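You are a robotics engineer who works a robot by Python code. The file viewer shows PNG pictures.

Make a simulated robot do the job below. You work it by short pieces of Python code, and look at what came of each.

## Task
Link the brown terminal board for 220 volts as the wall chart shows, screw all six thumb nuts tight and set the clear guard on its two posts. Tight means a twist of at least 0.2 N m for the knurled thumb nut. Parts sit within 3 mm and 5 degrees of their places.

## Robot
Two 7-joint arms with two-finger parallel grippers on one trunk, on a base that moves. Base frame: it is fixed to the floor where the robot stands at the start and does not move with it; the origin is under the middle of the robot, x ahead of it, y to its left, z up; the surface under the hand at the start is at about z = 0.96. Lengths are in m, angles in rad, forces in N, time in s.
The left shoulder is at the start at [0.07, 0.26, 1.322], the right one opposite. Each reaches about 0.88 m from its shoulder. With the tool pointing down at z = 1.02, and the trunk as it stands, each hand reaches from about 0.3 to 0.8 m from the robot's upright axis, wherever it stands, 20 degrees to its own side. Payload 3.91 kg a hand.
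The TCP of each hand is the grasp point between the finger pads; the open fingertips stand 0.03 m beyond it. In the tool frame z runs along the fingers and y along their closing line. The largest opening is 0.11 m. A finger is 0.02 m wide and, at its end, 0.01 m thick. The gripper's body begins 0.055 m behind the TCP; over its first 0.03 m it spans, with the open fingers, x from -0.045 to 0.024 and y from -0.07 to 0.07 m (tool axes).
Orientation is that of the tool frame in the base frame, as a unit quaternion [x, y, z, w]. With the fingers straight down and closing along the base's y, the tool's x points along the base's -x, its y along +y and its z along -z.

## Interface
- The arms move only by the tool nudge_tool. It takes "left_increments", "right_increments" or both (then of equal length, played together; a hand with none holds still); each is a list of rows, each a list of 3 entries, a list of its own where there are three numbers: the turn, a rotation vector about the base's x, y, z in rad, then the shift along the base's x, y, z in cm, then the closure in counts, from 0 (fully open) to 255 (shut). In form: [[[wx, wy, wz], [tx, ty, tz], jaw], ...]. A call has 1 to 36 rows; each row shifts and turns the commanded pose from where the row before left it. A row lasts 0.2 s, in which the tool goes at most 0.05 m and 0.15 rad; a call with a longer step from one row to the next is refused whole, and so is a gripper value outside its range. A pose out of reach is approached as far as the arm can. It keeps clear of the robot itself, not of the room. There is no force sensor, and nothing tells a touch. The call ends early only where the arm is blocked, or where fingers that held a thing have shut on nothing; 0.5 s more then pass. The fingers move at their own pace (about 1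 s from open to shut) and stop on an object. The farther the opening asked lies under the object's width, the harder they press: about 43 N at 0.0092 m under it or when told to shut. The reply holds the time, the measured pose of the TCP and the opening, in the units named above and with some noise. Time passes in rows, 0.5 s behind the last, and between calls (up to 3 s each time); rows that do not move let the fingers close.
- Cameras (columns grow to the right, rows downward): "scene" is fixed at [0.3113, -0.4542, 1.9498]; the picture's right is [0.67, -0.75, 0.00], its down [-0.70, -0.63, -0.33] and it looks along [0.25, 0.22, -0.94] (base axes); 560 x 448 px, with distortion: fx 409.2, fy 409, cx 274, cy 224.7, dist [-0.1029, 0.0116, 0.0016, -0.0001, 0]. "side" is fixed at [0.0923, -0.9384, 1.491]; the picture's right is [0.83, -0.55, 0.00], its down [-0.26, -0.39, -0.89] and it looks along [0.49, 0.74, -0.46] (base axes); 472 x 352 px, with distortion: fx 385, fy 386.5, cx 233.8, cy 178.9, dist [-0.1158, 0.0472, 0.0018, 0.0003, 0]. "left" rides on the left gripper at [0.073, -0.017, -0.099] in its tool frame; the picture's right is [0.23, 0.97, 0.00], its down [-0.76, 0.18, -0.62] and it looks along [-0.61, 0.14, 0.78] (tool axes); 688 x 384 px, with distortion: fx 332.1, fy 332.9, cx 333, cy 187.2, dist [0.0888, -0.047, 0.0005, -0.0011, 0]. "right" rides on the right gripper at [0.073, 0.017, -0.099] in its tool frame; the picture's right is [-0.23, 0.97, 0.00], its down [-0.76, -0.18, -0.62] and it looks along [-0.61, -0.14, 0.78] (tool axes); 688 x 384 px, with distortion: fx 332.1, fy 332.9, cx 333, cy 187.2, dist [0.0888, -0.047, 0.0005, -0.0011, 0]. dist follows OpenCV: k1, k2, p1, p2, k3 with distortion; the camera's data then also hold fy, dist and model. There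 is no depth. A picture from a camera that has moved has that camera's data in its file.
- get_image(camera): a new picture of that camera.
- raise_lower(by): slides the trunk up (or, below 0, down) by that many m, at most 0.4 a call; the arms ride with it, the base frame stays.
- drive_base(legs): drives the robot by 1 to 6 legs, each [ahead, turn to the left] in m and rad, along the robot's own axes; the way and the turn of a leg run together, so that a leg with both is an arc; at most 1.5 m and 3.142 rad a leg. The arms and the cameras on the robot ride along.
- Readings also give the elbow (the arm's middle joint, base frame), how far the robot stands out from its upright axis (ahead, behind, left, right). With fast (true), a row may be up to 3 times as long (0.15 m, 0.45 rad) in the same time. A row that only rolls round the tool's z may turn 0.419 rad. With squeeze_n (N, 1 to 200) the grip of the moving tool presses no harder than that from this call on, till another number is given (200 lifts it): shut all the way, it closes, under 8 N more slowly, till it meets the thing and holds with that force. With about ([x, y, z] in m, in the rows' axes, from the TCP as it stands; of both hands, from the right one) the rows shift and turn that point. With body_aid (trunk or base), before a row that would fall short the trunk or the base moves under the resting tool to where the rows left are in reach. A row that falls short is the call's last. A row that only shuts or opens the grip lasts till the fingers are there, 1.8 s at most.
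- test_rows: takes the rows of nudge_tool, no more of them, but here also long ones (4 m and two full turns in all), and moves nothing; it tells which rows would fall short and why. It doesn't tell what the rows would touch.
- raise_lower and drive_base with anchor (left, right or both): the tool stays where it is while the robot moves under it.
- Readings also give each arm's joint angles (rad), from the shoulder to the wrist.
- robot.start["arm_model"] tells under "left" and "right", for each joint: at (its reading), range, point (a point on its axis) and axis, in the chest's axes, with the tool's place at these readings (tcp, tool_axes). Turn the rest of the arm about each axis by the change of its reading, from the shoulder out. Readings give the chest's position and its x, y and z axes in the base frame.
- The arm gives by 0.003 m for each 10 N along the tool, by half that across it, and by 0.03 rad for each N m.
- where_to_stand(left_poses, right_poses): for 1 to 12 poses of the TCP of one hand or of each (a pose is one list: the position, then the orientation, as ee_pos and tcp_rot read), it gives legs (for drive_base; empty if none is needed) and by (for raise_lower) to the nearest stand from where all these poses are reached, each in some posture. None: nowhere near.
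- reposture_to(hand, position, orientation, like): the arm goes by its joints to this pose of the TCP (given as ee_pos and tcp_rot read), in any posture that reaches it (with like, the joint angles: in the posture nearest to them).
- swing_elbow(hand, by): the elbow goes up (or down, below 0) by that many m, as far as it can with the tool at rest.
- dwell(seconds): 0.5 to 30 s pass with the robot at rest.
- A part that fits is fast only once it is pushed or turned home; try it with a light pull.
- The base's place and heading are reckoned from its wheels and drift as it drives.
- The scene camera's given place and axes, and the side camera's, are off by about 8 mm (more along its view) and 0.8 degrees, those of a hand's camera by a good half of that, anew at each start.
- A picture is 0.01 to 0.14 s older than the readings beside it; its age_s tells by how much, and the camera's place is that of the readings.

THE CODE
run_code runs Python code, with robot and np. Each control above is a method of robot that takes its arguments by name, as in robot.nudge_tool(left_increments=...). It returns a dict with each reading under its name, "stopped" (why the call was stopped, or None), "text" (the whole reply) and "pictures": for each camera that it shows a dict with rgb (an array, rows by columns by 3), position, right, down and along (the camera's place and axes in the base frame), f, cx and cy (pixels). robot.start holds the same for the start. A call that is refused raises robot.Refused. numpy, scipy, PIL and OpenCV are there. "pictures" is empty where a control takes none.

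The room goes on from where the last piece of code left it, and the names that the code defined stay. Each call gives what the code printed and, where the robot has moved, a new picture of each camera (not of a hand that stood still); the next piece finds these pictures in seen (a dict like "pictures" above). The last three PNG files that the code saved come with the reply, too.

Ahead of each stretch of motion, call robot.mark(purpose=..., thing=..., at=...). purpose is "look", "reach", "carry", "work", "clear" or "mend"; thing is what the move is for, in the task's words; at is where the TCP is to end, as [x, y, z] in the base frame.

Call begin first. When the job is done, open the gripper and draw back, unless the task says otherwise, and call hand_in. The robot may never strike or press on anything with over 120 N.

Request:
begin()

```text
The code runs in /workdir/runs/start0.
t: 0.0
left_ee_pos: [0.4578, 0.0118, 1.3306]
left_tcp_rot: [0.0, 1.0, 0.0, -0.001]
left_width: 0.1101
left_joint angles: [2.525, -0.016, -2.061, 1.644, -0.974, 0.916, -3.009]
left_elbow: [0.301, 0.2259, 1.6199]
right_ee_pos: [0.3775, -0.367, 1.2763]
right_tcp_rot: [0.0, 1.0, 0.001, 0.0]
right_width: 0.11
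right_joint angles: [-0.278, 2.388, 0.546, 2.244, -1.108, 0.663, 2.752]
right_elbow: [0.17, -0.507, 1.5889]
trunk travel left (down, up): [-0.832, 0.108]
robot x, y, heading: [0.0031, 0.0049, 0.002]
stands out: [0.504, 0.284, 0.326, 0.588]
chest position: [0.0006, 0.0, 1.3214]
chest axes: [[1.0, 0.0, -0.0001], [0.0, 1.0, 0.0002], [0.0001, -0.0002, 1.0]]
at 0 s; pictures: scene, right, left, side
```

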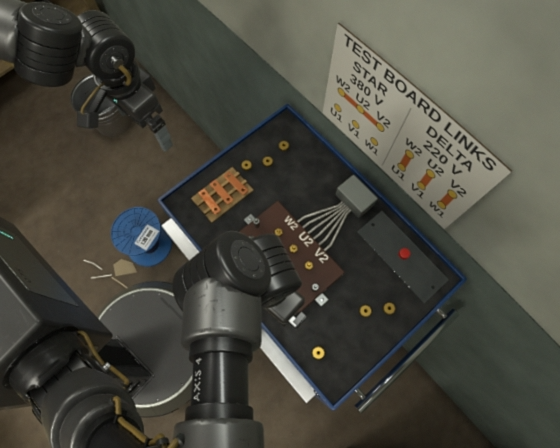

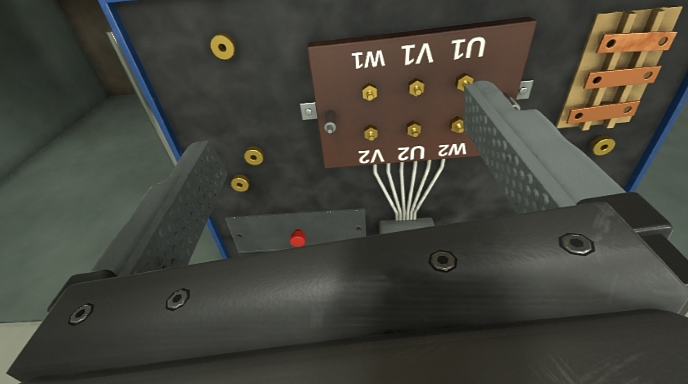

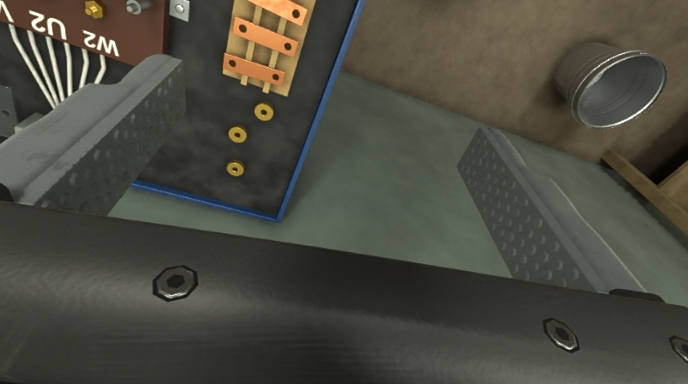

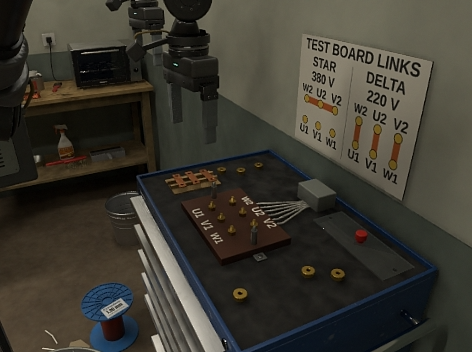

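```python
import numpy as np, cv2
from PIL import Image
S=robot.start
print(S.keys())
for k,v in S['pictures'].items():
    print(k,{a:(b if a!='rgb' else b.shape) for a,b in v.items()})
print(S['arm_model'])
def crop(p,box,s,name):
    im=Image.fromarray(p['rgb'] if isinstance(p,dict) else p).crop(box)
    im.resize((int(im.width*s),int(im.height*s)),Image.BICUBIC).save(name)
P0=S['pictures']
crop(P0['scene'],(150,90,480,420),4,'a.png')
crop(P0['right'],(180,0,688,270),3,'b.png')
crop(P0['side'],(130,130,450,350),4.5,'c.png')
```

```text
dict_keys(['stopped', 'text', 't', 'left_ee_pos', 'left_tcp_rot', 'left_width', 'left_joint angles', 'left_elbow', 'right_ee_pos', 'right_tcp_rot', 'right_width', 'right_joint angles', 'right_elbow', 'trunk travel left (down, up)', 'robot x, y, heading', 'stands out', 'chest position', 'chest axes', 'pictures', 'arm_model'])
scene {'position': array([ 0.3113, -0.4542,  1.9498]), 'right': array([ 0.6668, -0.7453,  0.    ]), 'down': array([-0.7029, -0.6289, -0.3323]), 'along': array([ 0.2477,  0.2216, -0.9432]), 'f': 409.2, 'cx': 274.0, 'cy': 224.7, 'fy': 409.0, 'dist': array([-1.029e-01,  1.160e-02,  1.600e-03, -1.000e-04,  0.000e+00]), 'model': 'radial', 'age_s': 0.04, 'rgb': (448, 560, 3)}
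right {'position': array([ 0.3053, -0.3497,  1.376 ]), 'right': array([ 2.276e-01,  9.737e-01, -2.000e-04]), 'down': array([ 0.7616, -0.1779,  0.6231]), 'along': array([ 0.6067, -0.142 , -0.7821]), 'f': 332.1, 'cx': 333.0, 'cy': 187.2, 'fy': 332.9, 'dist': array([ 0.0888, -0.047 ,  0.0005, -0.0011,  0.    ]), 'model': 'radial', 'age_s': 0.051, 'rgb': (384, 688, 3)}
left {'position': array([ 0.3842, -0.0061,  1.4289]), 'right': array([-0.2268,  0.9739, -0.0019]), 'down': array([0.7607, 0.1784, 0.6241]), 'along': array([ 0.6082,  0.1401, -0.7814]), 'f': 332.1, 'cx': 333.0, 'cy': 187.2, 'fy': 332.9, 'dist': array([ 0.0888, -0.047 ,  0.0005, -0.0011,  0.    ]), 'model': 'radial', 'age_s': 0.039, 'rgb': (384, 688, 3)}
side {'position': array([ 0.0923, -0.9384,  1.491 ]), 'right': array([ 0.8327, -0.5537,  0.    ]), 'down': array([-0.257 , -0.3864, -0.8858]), 'along': array([ 0.4905,  0.7376, -0.464 ]), 'f': 385.0, 'cx': 233.8, 'cy': 178.9, 'fy': 386.5, 'dist': array([-0.1158,  0.0472,  0.0018,  0.0003,  0.    ]), 'model': 'radial', 'age_s': 0.038, 'rgb': (352, 472, 3)}
{'left': {'at': [2.52636, -0.01536, -2.06054, 1.64445, -0.97477, 0.917, -3.0093], 'range': [[-1.15192, 2.96706], [-0.40143, 2.56563], [-2.56563, 2.56563], [0.03491, 2.51327], [-1.46608, 1.46608], [-2.00713, 2.00713], [-3.00197, 3.00197]], 'point': [[0.0698, 0.188, 0.0], [0.0698, 0.2604, 0.0], [0.1353, 0.2587, 0.0927], [0.2998, 0.2273, 0.3003], [0.3958, 0.0208, 0.2456], [0.4568, 0.0127, 0.1984], [0.4568, 0.0127, 0.1434]], 'axis': [[0.0, -1.0, 0.0002], [-0.8167, 0.0001, 0.5771], [-0.577, 0.0152, -0.8166], [0.7249, 0.4702, -0.5034], [-0.6031, 0.0801, -0.7936], [0.1315, 0.9913, 0.0001], [0.0002, -0.0001, 1.0]], 'slides': [False, False, False, False, False, False, False], 'tcp': [0.4567, 0.0128, 0.0084], 'tool_axes':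 [[-1.0, -0.0004, 0.0002], [-0.0004, 1.0, 0.0001], [-0.0002, 0.0001, -1.0]]}, 'right': {'at': [-0.27663, 2.38709, 0.54699, 2.2438, -1.10776, 0.6634, 2.75256], 'range': [[-1.15192, 2.96706], [-0.40143, 2.56563], [-2.56563, 2.56563], [0.03491, 2.51327], [-1.46608, 1.46608], [-2.00713, 2.00713], [-3.00197, 3.00197]], 'point': [[0.0698, -0.1876, 0.0001], [0.0698, -0.2599, 0.0001], [0.0924, -0.3376, 0.0797], [0.1736, -0.5073, 0.2688], [0.3342, -0.3487, 0.2063], [0.3784, -0.3669, 0.1453], [0.3784, -0.3669, 0.0903]], 'axis': [[0.0, -1.0, 0.0002], [-0.962, 0.0, 0.273], [0.199, -0.6847, 0.7011], [-0.3406, 0.6225, 0.7046], [0.7284, -0.2992, 0.6164], [0.3798, 0.9251, 0.0002], [0.0008, -0.0001, -1.0]], 'slides': [False, False, False, False, False, False, False], 'tcp': [0.3785, -0.3669, -0.0447], 'tool_axes': [[-1.0, 0.0006, -0.0008], [0.0006, 1.0, -0.0001], [0.0008, -0.0001, -1.0]]}}
at 0 s; pictures: a.png, b.png, c.png
```

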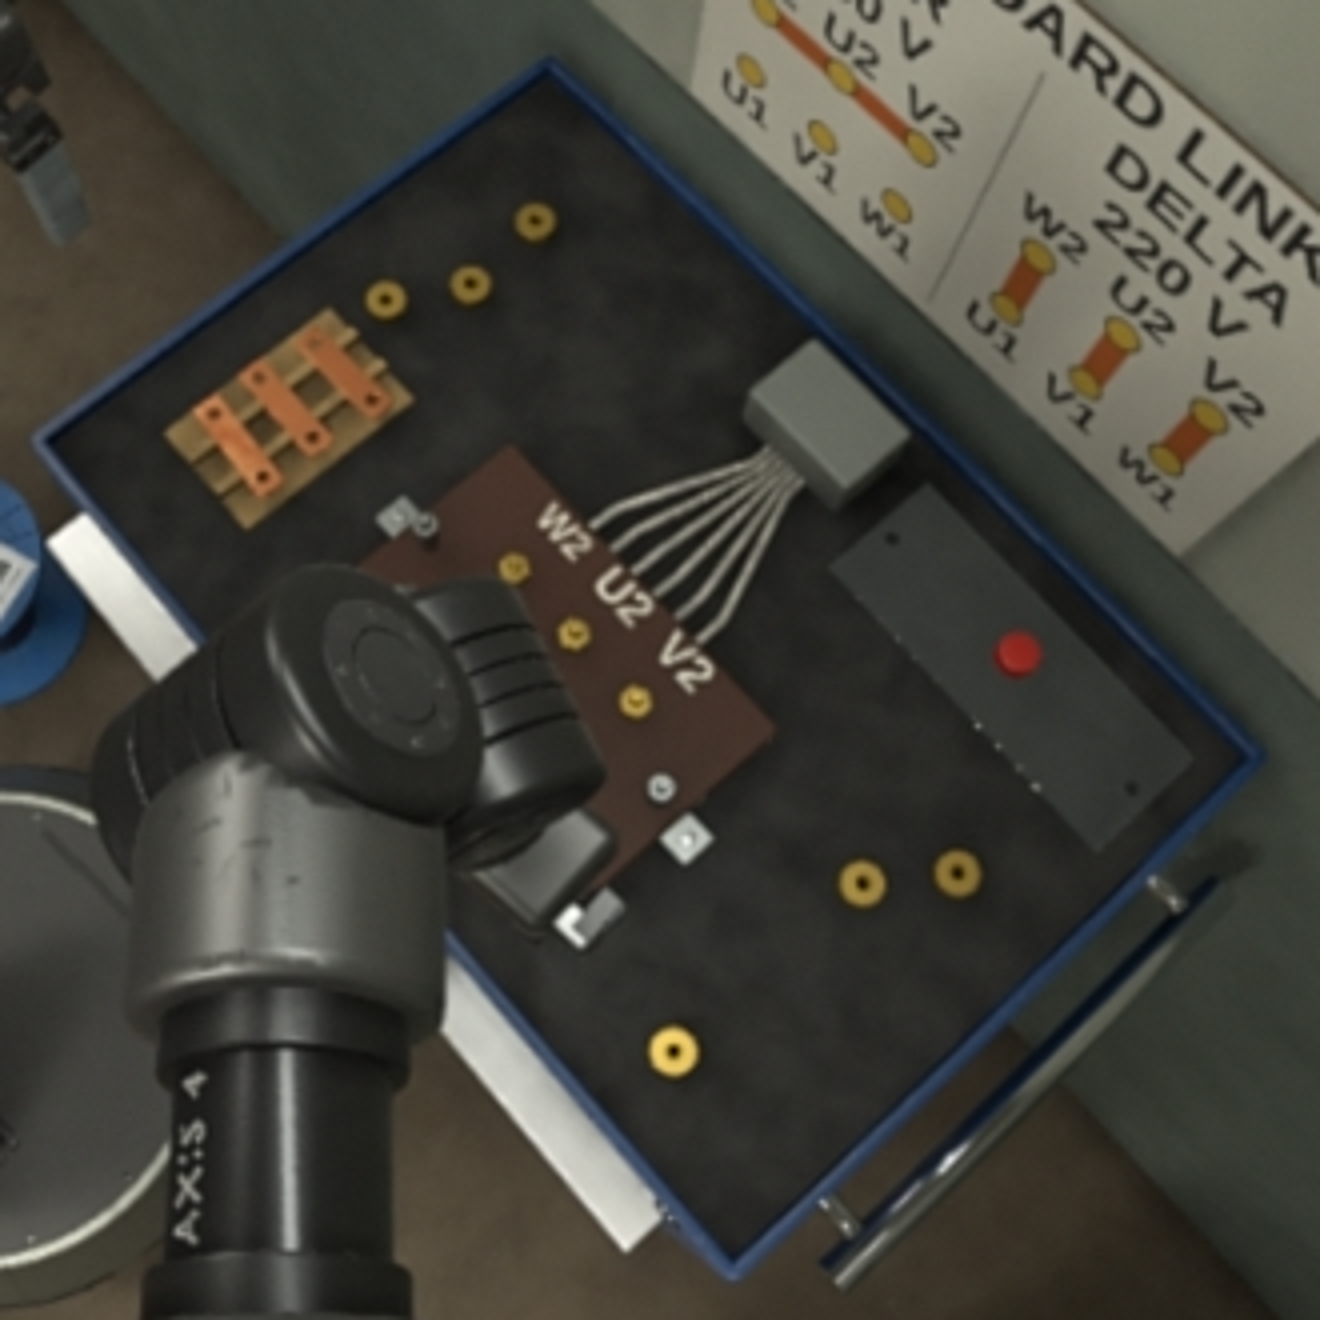

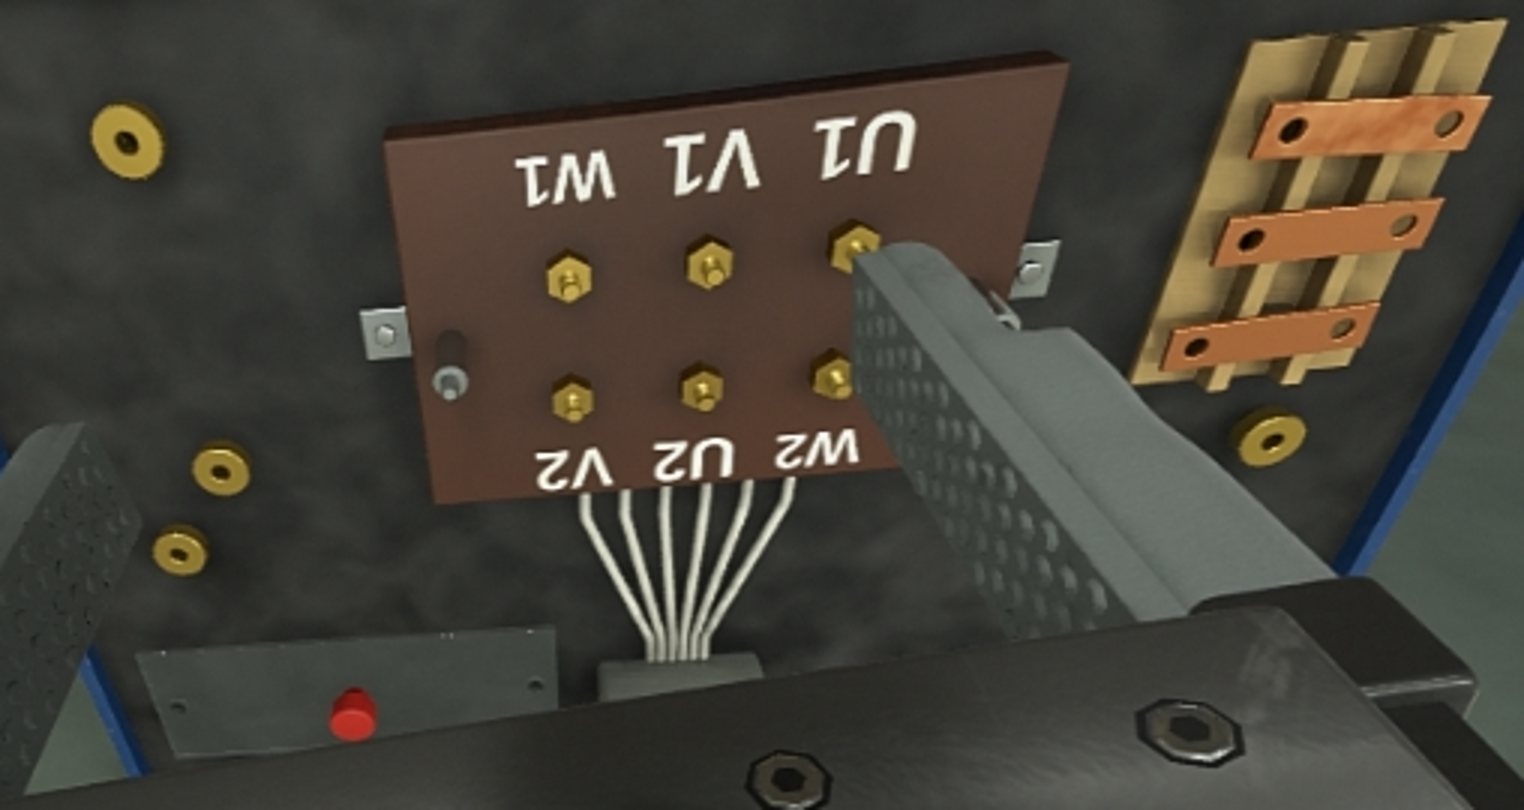

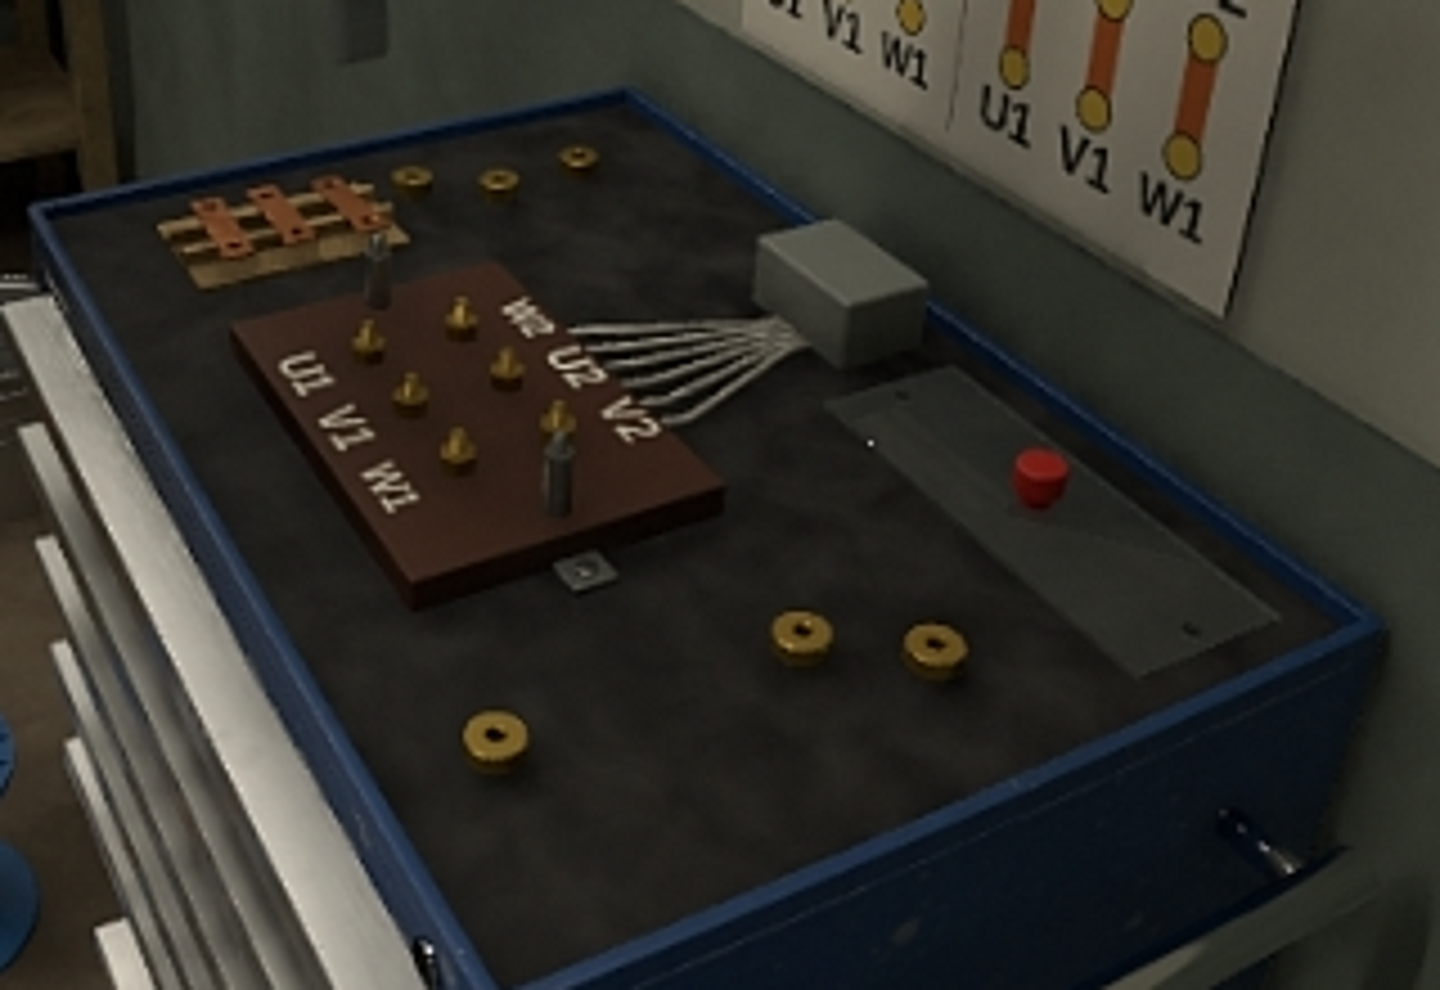

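```python
from scipy.spatial.transform import Rotation as Rot
from scipy.optimize import least_squares
import pickle, time
r=robot.get_image(camera='right')
print(r.keys()); print(r['text'])
def grab(cam,n=6):
    ims=[];rs=[]
    for i in range(n):
        r=robot.get_image(camera=cam); rs.append(r); ims.append(r['pictures'][cam]['rgb'].astype(float))
    p=dict(rs[-1]['pictures'][cam])
    p['rgbf']=np.mean(ims,0); p['rgb']=np.clip(p['rgbf']+.5,0,255).astype(np.uint8)
    for k in ['position','right','down','along']:
        p[k+'_all']=np.array([r['pictures'][cam][k] for r in rs])
        p[k]=p[k+'_all'].mean(0)
    p['rs']=[{k:v for k,v in r.items() if k not in('pictures',)} for r in rs]
    p['cam']=cam
    p['noise']=np.std(ims,0).mean()
    return p
G0={c:grab(c,8) for c in ['scene','side','left','right']}
for c in G0: print(c,G0[c]['noise'],G0[c]['position_all'].std(0),G0[c]['along_all'].std(0))
print(G0['right']['rs'][-1])
```

```text
dict_keys(['stopped', 'text', 'taken', 'pictures'])
taken
scene 0.7250187072661181 [5.55111512e-17 5.55111512e-17 0.00000000e+00] [0. 0. 0.]
side 0.6891538895587047 [0.00000000e+00 1.11022302e-16 2.22044605e-16] [0. 0. 0.]
left 2.8976818301856326 [5.55111512e-17 0.00000000e+00 2.22044605e-16] [0.00000000e+00 0.00000000e+00 1.11022302e-16]
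right 3.073052306196403 [5.55111512e-17 5.55111512e-17 2.22044605e-16] [0.00000000e+00 0.00000000e+00 1.11022302e-16]
{'stopped': None, 'text': 'taken', 'taken': ''}
at 0 s; pictures: none, as the robot has not moved
```

```python
from PIL import ImageDraw
def cropg(p,box,s,name,gain=1.0,pts=None,step=10,gamma=1.0,lines=None):
    a=p['rgbf'] if 'rgbf' in p else p['rgb'].astype(float)
    a=np.clip(255*(np.clip(a*gain/255,0,1))**gamma,0,255).astype(np.uint8)
    im=Image.fromarray(a).crop(box)
    im=im.resize((int(im.width*s),int(im.height*s)),Image.BICUBIC)
    d=ImageDraw.Draw(im)
    if step:
        for x in range((box[0]//step+1)*step,box[2],step):
            X=(x+.5-box[0])*s; d.line([(X,0),(X,8)],fill=(0,255,0)); d.text((X-8,9),str(x),fill=(0,255,0))
        for y in range((box[1]//step+1)*step,box[3],step):
            Y=(y+.5-box[1])*s; d.line([(0,Y),(8,Y)],fill=(0,255,0)); d.text((10,Y-5),str(y),fill=(0,255,0))
    if pts is not None:
        for q in pts:
            X=(q[0]+.5-box[0])*s;Y=(q[1]+.5-box[1])*s
            d.ellipse([X-1.2,Y-1.2,X+1.2,Y+1.2],fill=(0,255,255))
    if lines is not None:
        for L in lines:
            d.line([((q[0]+.5-box[0])*s,(q[1]+.5-box[1])*s) for q in L],fill=(0,255,255))
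    if name: im.save(name)
    return im
cropg(G0['right'],(290,10,550,180),6,'a.png')
cropg(G0['right'],(540,0,688,170),8,'b.png')
cropg(G0['left'],(70,0,330,190),6,'c.png')
```

```text
at 0 s; pictures: a.png, b.png, c.png
```

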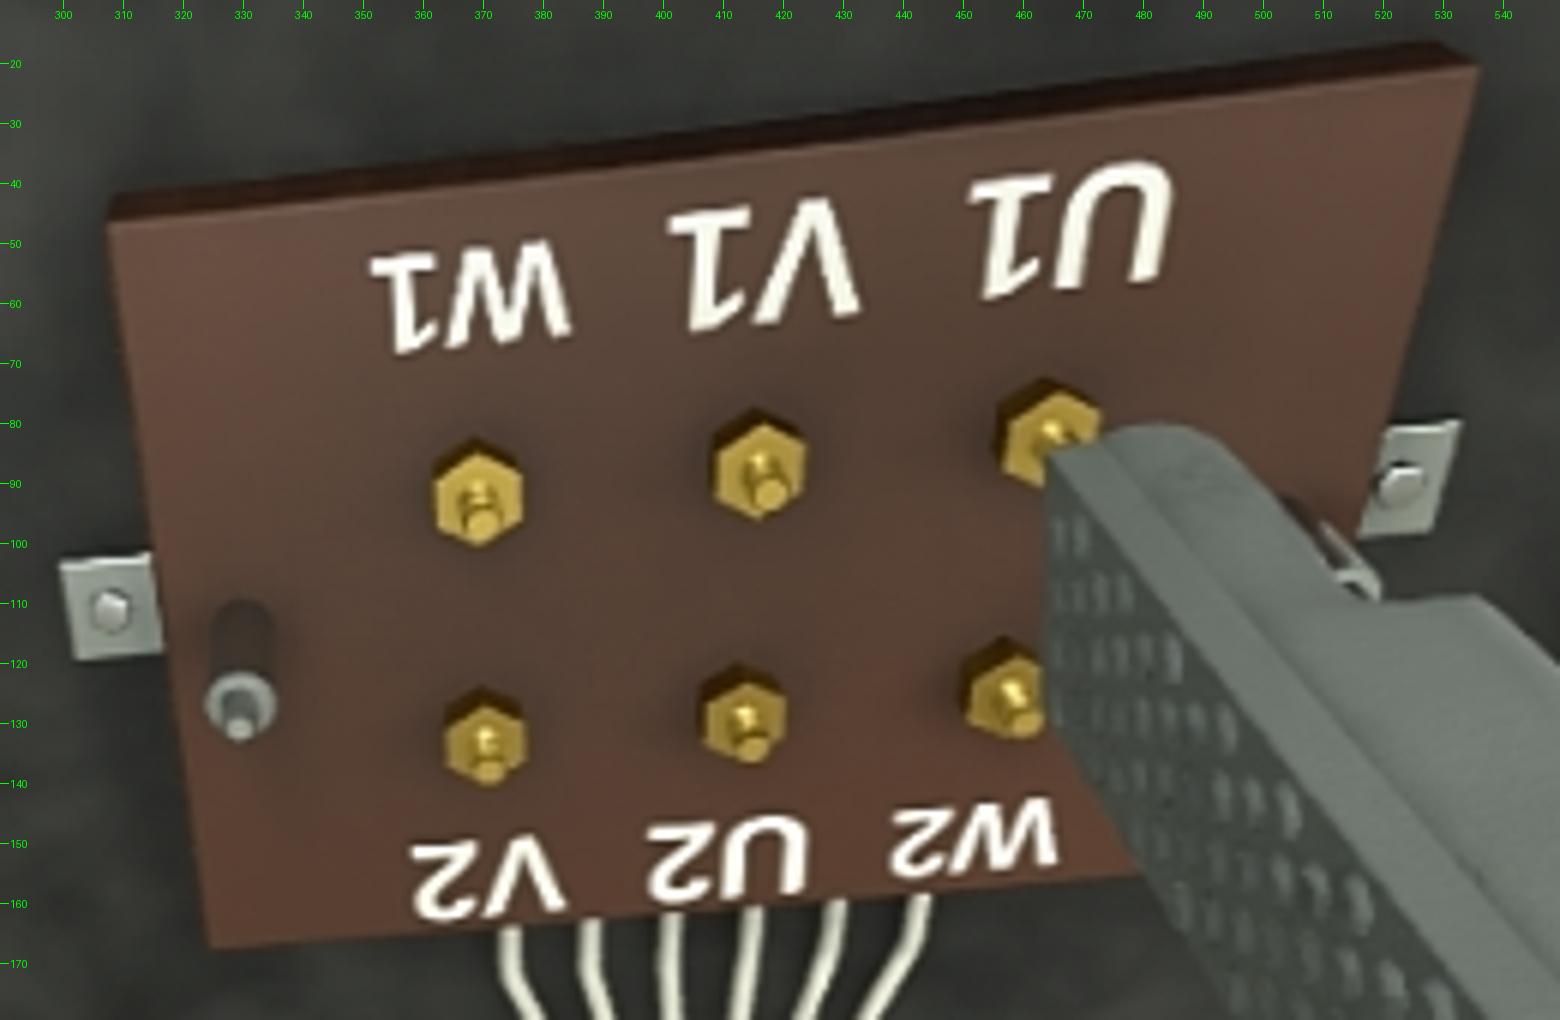

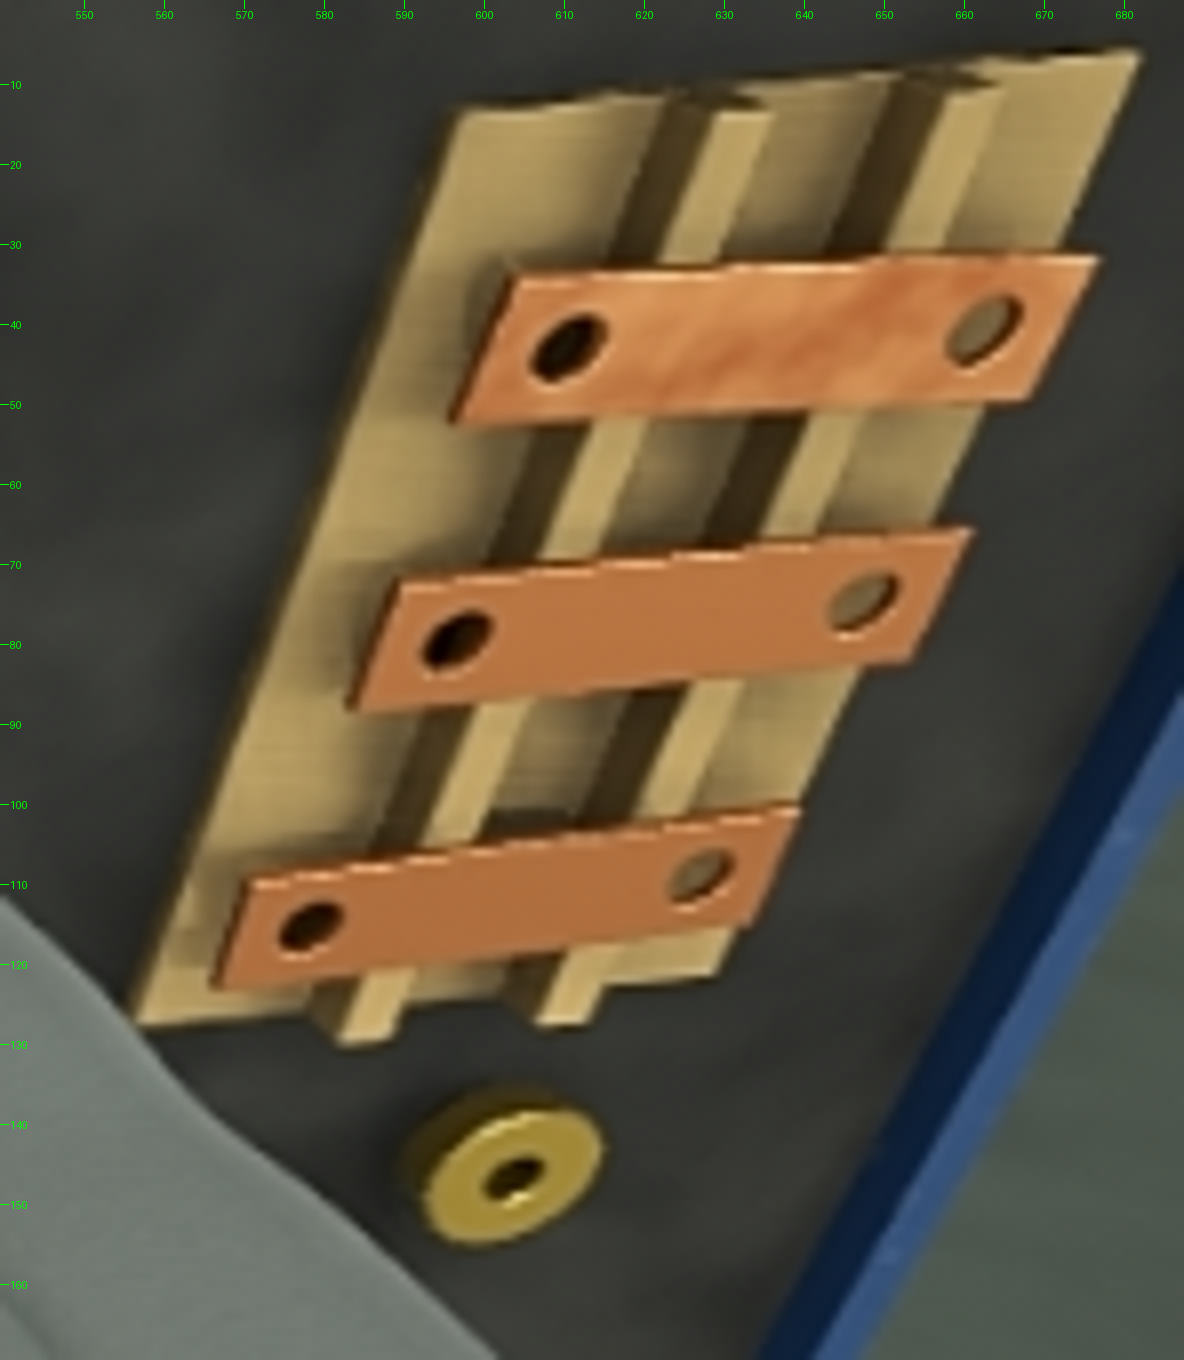

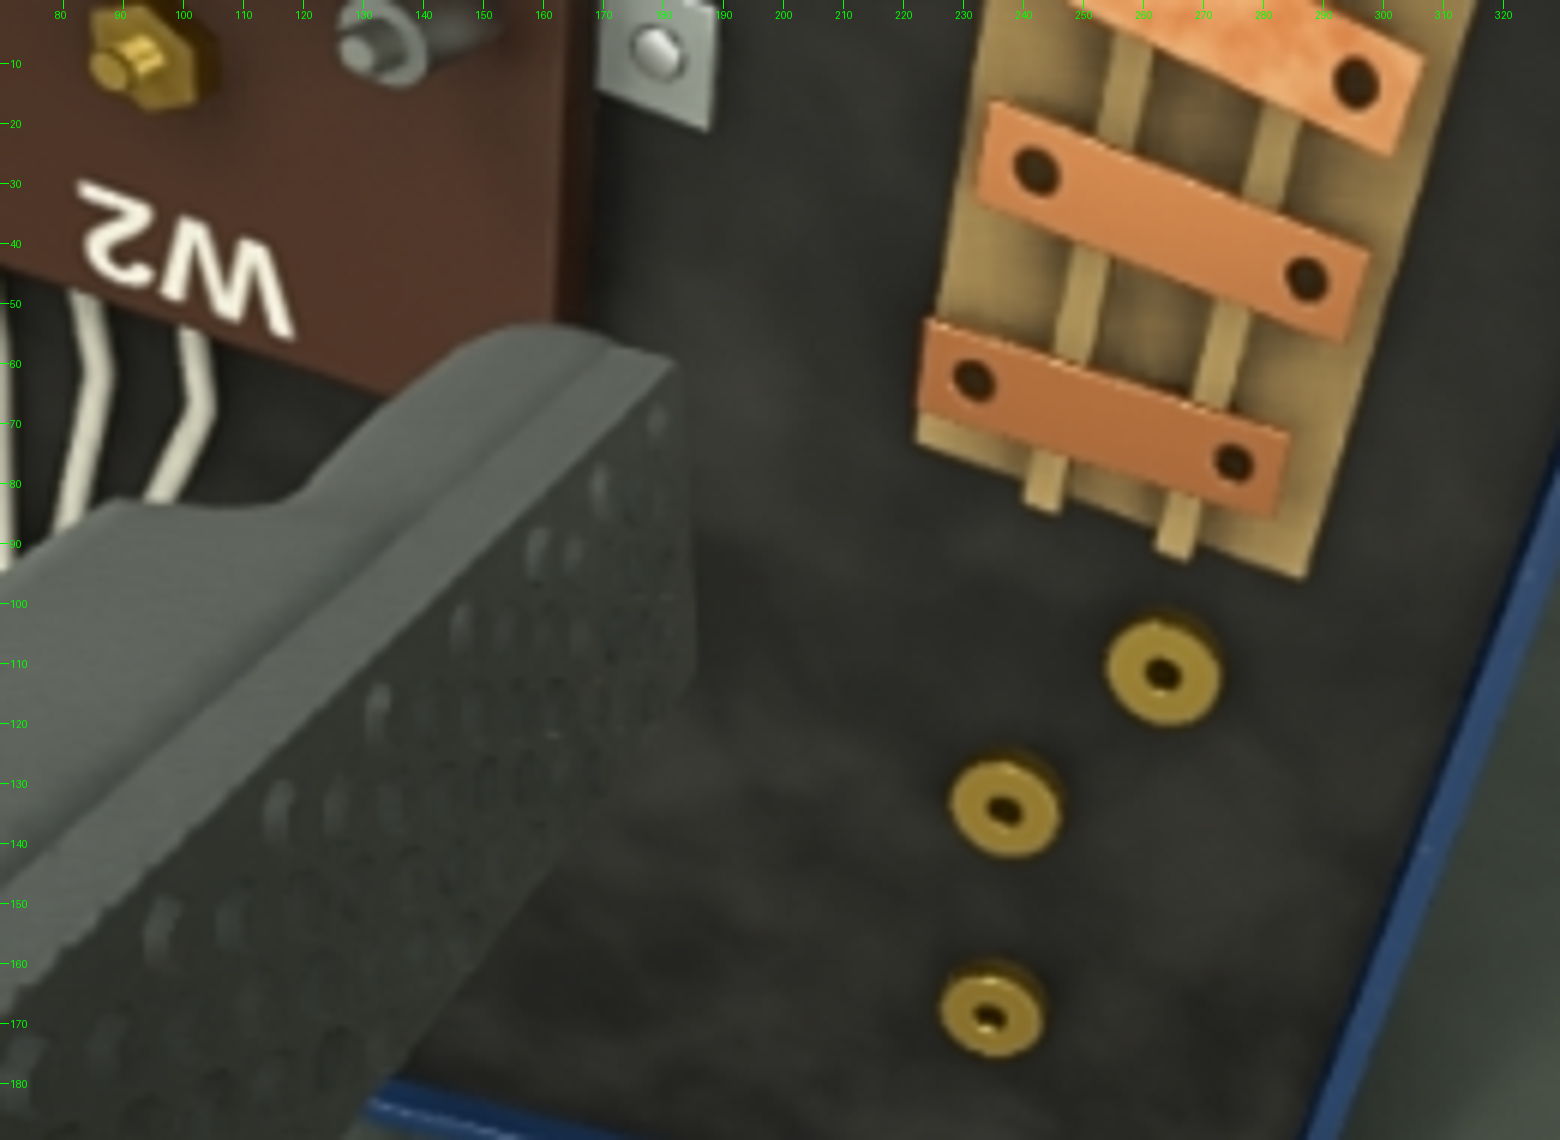

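```python
cropg(G0['right'],(190,20,400,260),6,'a.png')
cropg(G0['side'],(160,155,310,275),10,'b.png',gain=1.8)
cropg(G0['side'],(220,200,430,310),7,'c.png',gain=1.8)
```

```text
at 0 s; pictures: a.png, b.png, c.png
```

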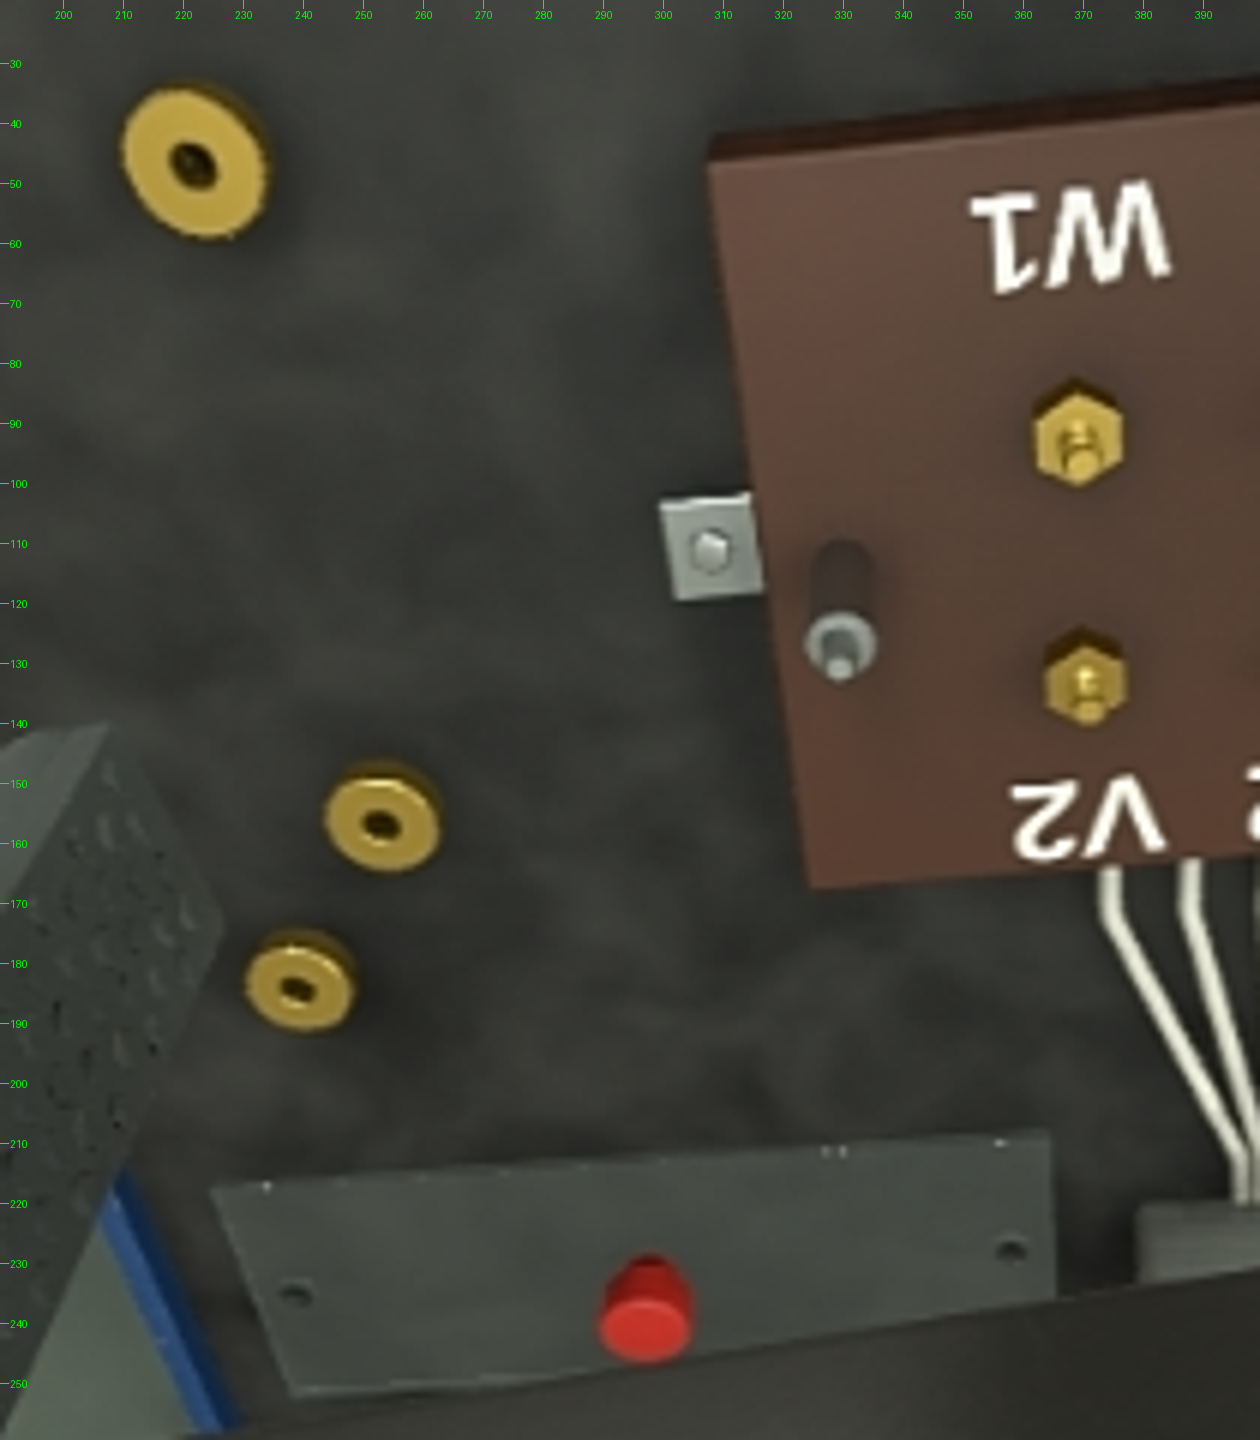

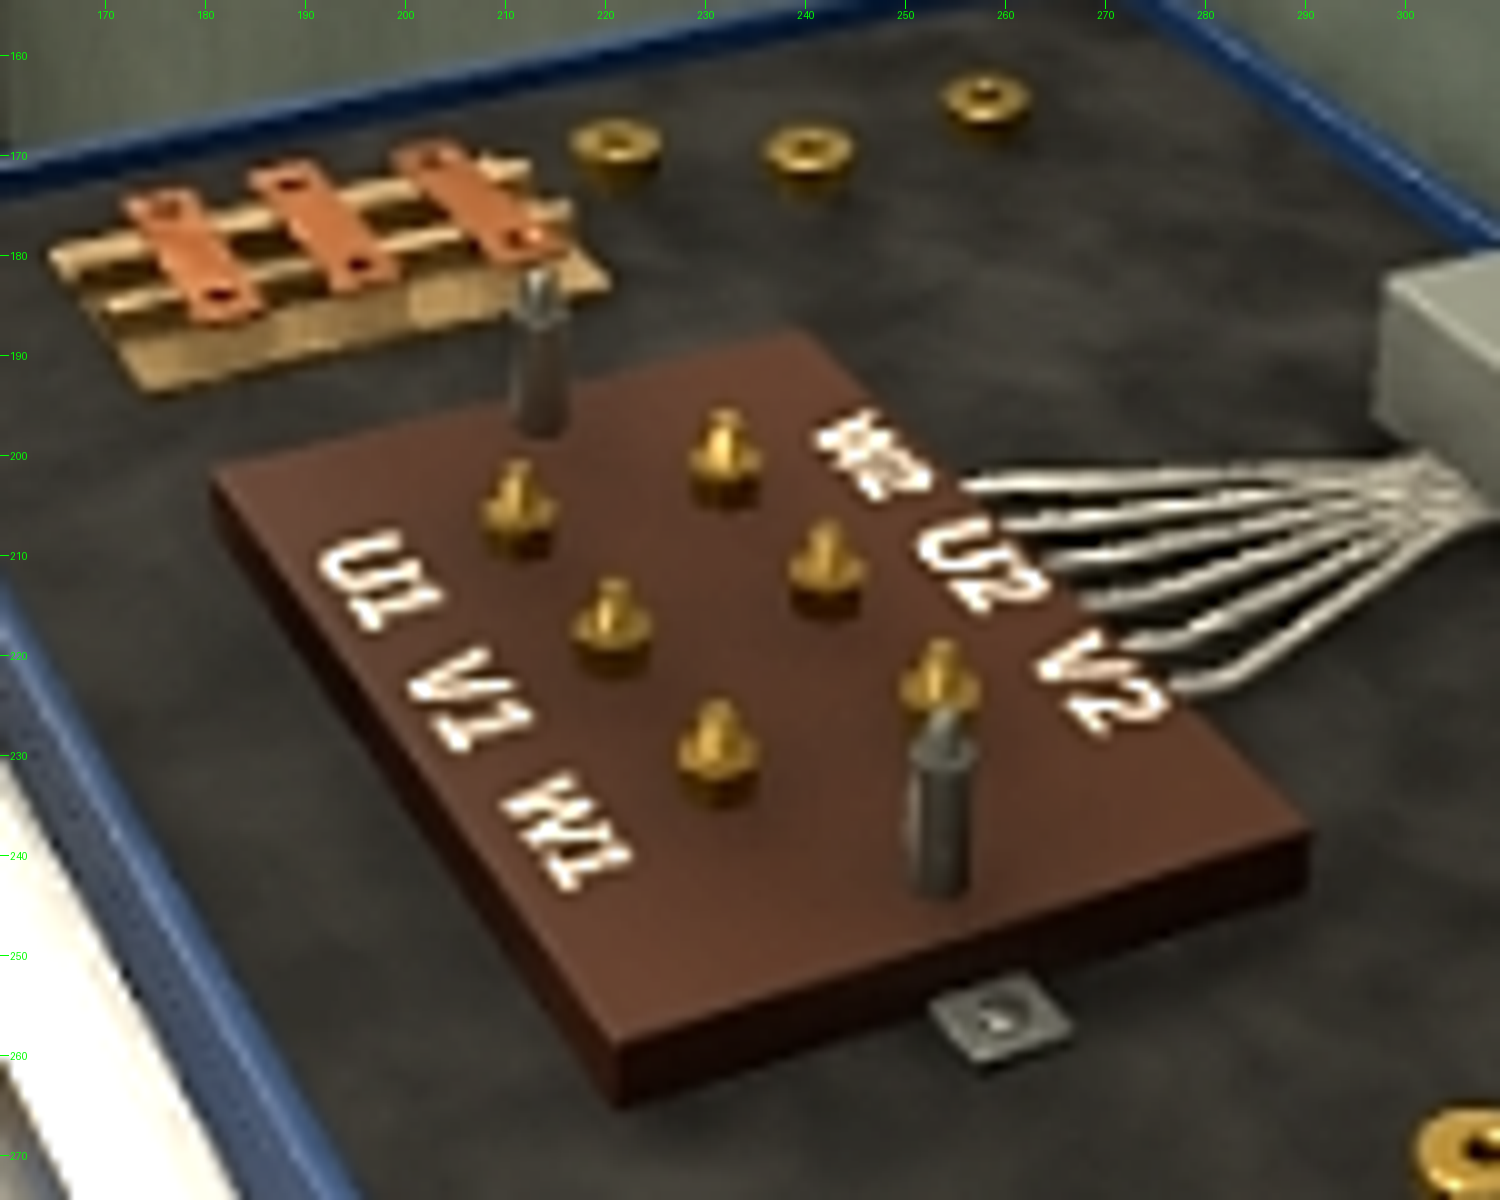

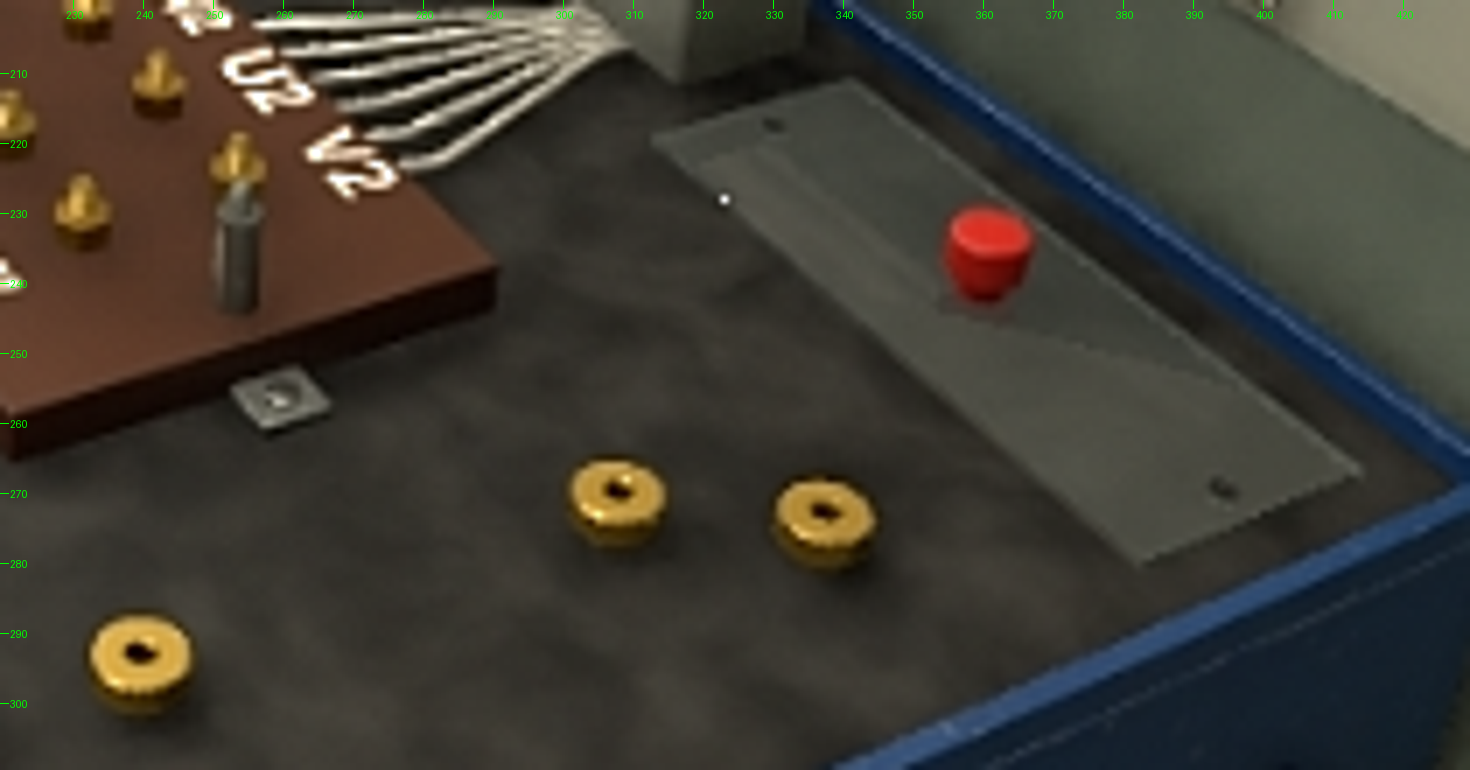

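```python
def cp(box,s,d): return {k:np.array([box[0]+v[0]/s-.5,box[1]+v[1]/s-.5]) for k,v in d.items()}
def Rcam(p):
    M=np.array([p['right'],p['down'],p['along']]).T
    u,_,vt=np.linalg.svd(M); return u@vt
def projc(p,Xc):
    Xc=np.atleast_2d(Xc); x=Xc[:,0]/Xc[:,2]; y=Xc[:,1]/Xc[:,2]
    k1,k2,p1,p2,k3=p['dist']; r2=x*x+y*y; f=1+k1*r2+k2*r2*r2+k3*r2**3
    xd=x*f+2*p1*x*y+p2*(r2+2*x*x); yd=y*f+p1*(r2+2*y*y)+2*p2*x*y
    return np.c_[p['f']*xd+p['cx'],p['fy']*yd+p['cy']]
def rayc(p,uv):
    K=np.array([[p['f'],0,p['cx']],[0,p['fy'],p['cy']],[0,0,1.]])
    q=cv2.undistortPointsIter(np.array(uv,float).reshape(-1,1,2),K,np.array(p['dist']),None,None,(3,50,1e-10)).reshape(-1,2) if hasattr(cv2,'undistortPointsIter') else cv2.undistortPoints(np.array(uv,float).reshape(-1,1,2),K,np.array(p['dist'])).reshape(-1,2)
    return np.c_[q,np.ones(len(q))]
OBS={}
OBS['scene']=cp((150,90),4,dict(N1=(385,300),N2=(470,285),N3=(534,221),N4=(862,883),N5=(957,873),N6=(673,1051),
 LAp=(215,414),LAm=(262,477),LBp=(260,377),LBm=(312,437),LCp=(316,342),LCm=(371,399),Bfl=(513,445),Bfr=(776,730),Gp=(891,538),Gm=(1131,789),K=(1018,653),PL=(425,522),PR=(661,788),BrL=(399,517),BrR=(686,839),
 W2h=(513,567),U2h=(573,633),V2h=(635,701),Tnl=(164,433),Tnr=(246,530),Tfr=(414,400),Tfl=(330,307),Gnl=(829,567),Gfl=(928,483),Gfr=(1195,760),Gnr=(1099,851)))
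OBS['right']={**cp((290,10),6,dict(Bnr=(107,224),Bnl=(1481,65),Bfr=(208,948),W1=(482,521),V1=(769,492),V2=(489,769),U2=(752,747),W2=(1024,724),PR=(239,728),PRs=(241,705),BrR=(110,611),BrL=(1402,484),
   W1h=(478,499),V1h=(760,471),V2h=(486,743),U2h=(745,721))),
 **cp((540,0),8,dict(LAm=(568,347),LAp=(984,330),LBm=(457,641),LBp=(864,601),LCm=(310,926),LCp=(701,876),N1=(514,1178),Tnr=(461,113),Tnl=(1143,52),Tfr=(135,1026),Tfl=(716,974))),
 **cp((190,20),6,dict(N6=(193,165),N4=(381,825),N5=(298,989),Gm=(296,1295),Gp=(1011,1251),K=(645,1330),Gnr=(210,1187),Gnl=(1049,1131),Gfr=(293,1397)))}
OBS['left']=cp((70,0),6,dict(W2=(110,70),PL=(357,51),PLs=(381,42),BrL=(657,52),LAp=(1356,82),LBm=(1037,171),LBp=(1306,279),LCm=(974,381),LCp=(1233,462),N1=(1163,674),N2=(1004,810),N3=(990,1017),Tfr=(915,441),Tfl=(1305,579)))
OBS['side']={**cp((160,155),10,dict(N1=(616,142),N2=(807,148),N3=(985,96),LAp=(169,208),LAm=(222,295),LBp=(291,184),LBm=(358,264),LCp=(432,160),LCm=(517,237),Bnl=(210,473),Bfl=(797,326),Bfr=(1313,830),Bnr=(618,1045),
   U1=(518,468),V1=(612,585),W1=(717,708),W2=(725,416),U2=(827,527),V2=(941,646),PR=(943,716),PRs=(942,750),PL=(539,277),PLs=(540,312),BrR=(1001,1014),Tnr=(146,392),Tfr=(613,286))),
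 **cp((220,200),7,dict(N6=(141,652),N4=(618,490),N5=(825,511),Gp=(773,124),Gm=(1223,488),K=(990,230),Gnl=(649,137),Gfl=(850,78),Gfr=(1364,470),Gnr=(1141,564)))}
def pose_of(p,c):
    R=Rcam(p); return p['position']+R@c[3:6], R@Rot.from_rotvec(c[:3]).as_matrix()
def tri(rays):
    A=np.zeros((3,3));b=np.zeros(3)
    for o,d in rays:
        d=d/np.linalg.norm(d);M=np.eye(3)-np.outer(d,d);A+=M;b+=M@o
    return np.linalg.solve(A,b)
cams=list(OBS)
names=[n for n in sorted({n for c in OBS for n in OBS[c]}) if sum(n in OBS[c] for c in cams)>=2]
X0=np.array([tri([(G0[c]['position'],Rcam(G0[c])@rayc(G0[c],OBS[c][n])[0]) for c in cams if n in OBS[c]]) for n in names])
groups=[['N1','N2','N3','N4','N5','N6'],['LAp','LAm','LBp','LBm','LCp','LCm'],['Bnl','Bnr','Bfl','Bfr'],['V1','W1','W2','U2','V2'],['PL','PR'],['PLs','PRs'],['BrL','BrR'],['Gp','Gm','Gnl','Gnr','Gfl','Gfr'],['Tnl','Tnr','Tfl','Tfr']]
def res(x):
    X=dict(zip(names,x[24:].reshape(-1,3)));out=[]
    for i,c in enumerate(cams):
        cc=x[6*i:6*i+6];o,R=pose_of(G0[c],cc)
        ns=[n for n in OBS[c] if n in X]
        out.append(((projc(G0[c],(np.array([X[n] for n in ns])-o)@R)-np.array([OBS[c][n] for n in ns]))/.25).ravel())
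    for i,c in enumerate(cams):
        cc=x[6*i:6*i+6];k=1 if c in('scene','side') else .55
        out.append(cc[:3]/(.008*k));out.append(cc[3:]/(.005*k))
    for g in groups:
        z=np.array([X[n][2] for n in g]);out.append((z-z.mean())/.0001)
    return np.concatenate(out)
sol=least_squares(res,np.r_[np.zeros(24),X0.ravel()],loss='soft_l1',x_scale=.001)
print(np.sqrt(np.mean(sol.fun**2)))
np.set_printoptions(precision=4,suppress=True,linewidth=160)
CC={c:sol.x[6*i:6*i+6] for i,c in enumerate(cams)};print(CC)
PT=dict(zip(names,sol.x[24:].reshape(-1,3)))
for n in names:print(n,PT[n])
for a,b in [('LAp','LAm'),('LBp','LBm'),('LCp','LCm'),('V1','U2'),('W1','V2'),('W2','V2'),('PL','PR'),('Gp','Gm'),('Bnl','Bnr'),('Bnr','Bfr')]:
    d=PT[b]-PT[a];print(a,b,np.linalg.norm(d),np.degrees(np.arctan2(d[1],d[0])))
```

```text
0.7155597955598599
{'scene': array([-0.0113, -0.0125,  0.0009, -0.0008, -0.0017, -0.0042]), 'right': array([-0.001 , -0.0053, -0.0053, -0.0022, -0.0008, -0.0034]), 'left': array([ 0.0011,  0.0032, -0.0011, -0.001 ,  0.0017,  0.0141]), 'side': array([-0.0041, -0.0011, -0.0044, -0.0063,  0.0022,  0.0055])}
Bfl [ 0.6028 -0.1858  0.9803]
Bfr [ 0.5719 -0.4305  0.9802]
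Bnl [ 0.4376 -0.1635  0.9802]
Bnr [ 0.4062 -0.4085  0.9802]
BrL [ 0.5213 -0.1622  0.9692]
BrR [ 0.4865 -0.4317  0.9692]
Gfl [ 0.7677 -0.4009  0.9649]
Gfr [ 0.7347 -0.6372  0.9649]
Gm [ 0.6924 -0.6178  0.9649]
Gnl [ 0.679  -0.3883  0.9649]
Gnr [ 0.6462 -0.6243  0.9649]
Gp [ 0.7217 -0.4066  0.9649]
K [ 0.706  -0.5119  0.9885]
LAm [ 0.4806 -0.0824  0.9807]
LAp [ 0.4907 -0.0275  0.9807]
LBm [ 0.5215 -0.0868  0.9807]
LBp [ 0.5286 -0.0317  0.9807]
LCm [ 0.566  -0.0975  0.9807]
LCp [ 0.5703 -0.042   0.9807]
N1 [ 0.6262 -0.0526  0.9766]
N2 [ 0.6721 -0.0874  0.9766]
N3 [ 0.7372 -0.0877  0.9766]
N4 [ 0.5343 -0.5265  0.9766]
N5 [ 0.5766 -0.5657  0.9766]
N6 [ 0.3864 -0.5045  0.9766]
PL [ 0.518  -0.1921  1.0252]
PLs [ 0.5183 -0.1922  1.0159]
PR [ 0.4908 -0.4025  1.0252]
PRs [ 0.4911 -0.4022  1.0159]
Tfl [ 0.5994 -0.0236  0.9667]
Tfr [ 0.5881 -0.1127  0.9667]
Tnl [ 0.4622 -0.0064  0.9667]
Tnr [ 0.4506 -0.0949  0.9667]
U2 [ 0.5316 -0.3009  1.0038]
U2h [ 0.5325 -0.3001  0.9911]
V1 [ 0.4762 -0.2938  1.0037]
V2 [ 0.5243 -0.3558  1.0037]
V2h [ 0.5257 -0.3555  0.9902]
W1 [ 0.4692 -0.3485  1.0037]
W2 [ 0.5389 -0.2458  1.0038]
LAp LAm 0.05576510341098547 -100.51428749943017
LBp LBm 0.05557273215816915 -97.36255747590123
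LCp LCm 0.05561345072144878 -94.38723513593473
V1 U2 0.05582338378040556 -7.302798873456949
W1 V2 0.05557729767013314 -7.4714130720219005
W2 V2 0.11091810062086307 -97.5455996944315
PL PR 0.2120960145442898 -97.38440178228689
Gp Gm 0.21323505990486338 -97.90481022796814
Bnl Bnr 0.24701995205828958 -97.31234658092997
Bnr Bfr 0.1672108101389412 -7.56846982004314
at 0 s; pictures: none, as the robot has not moved
```

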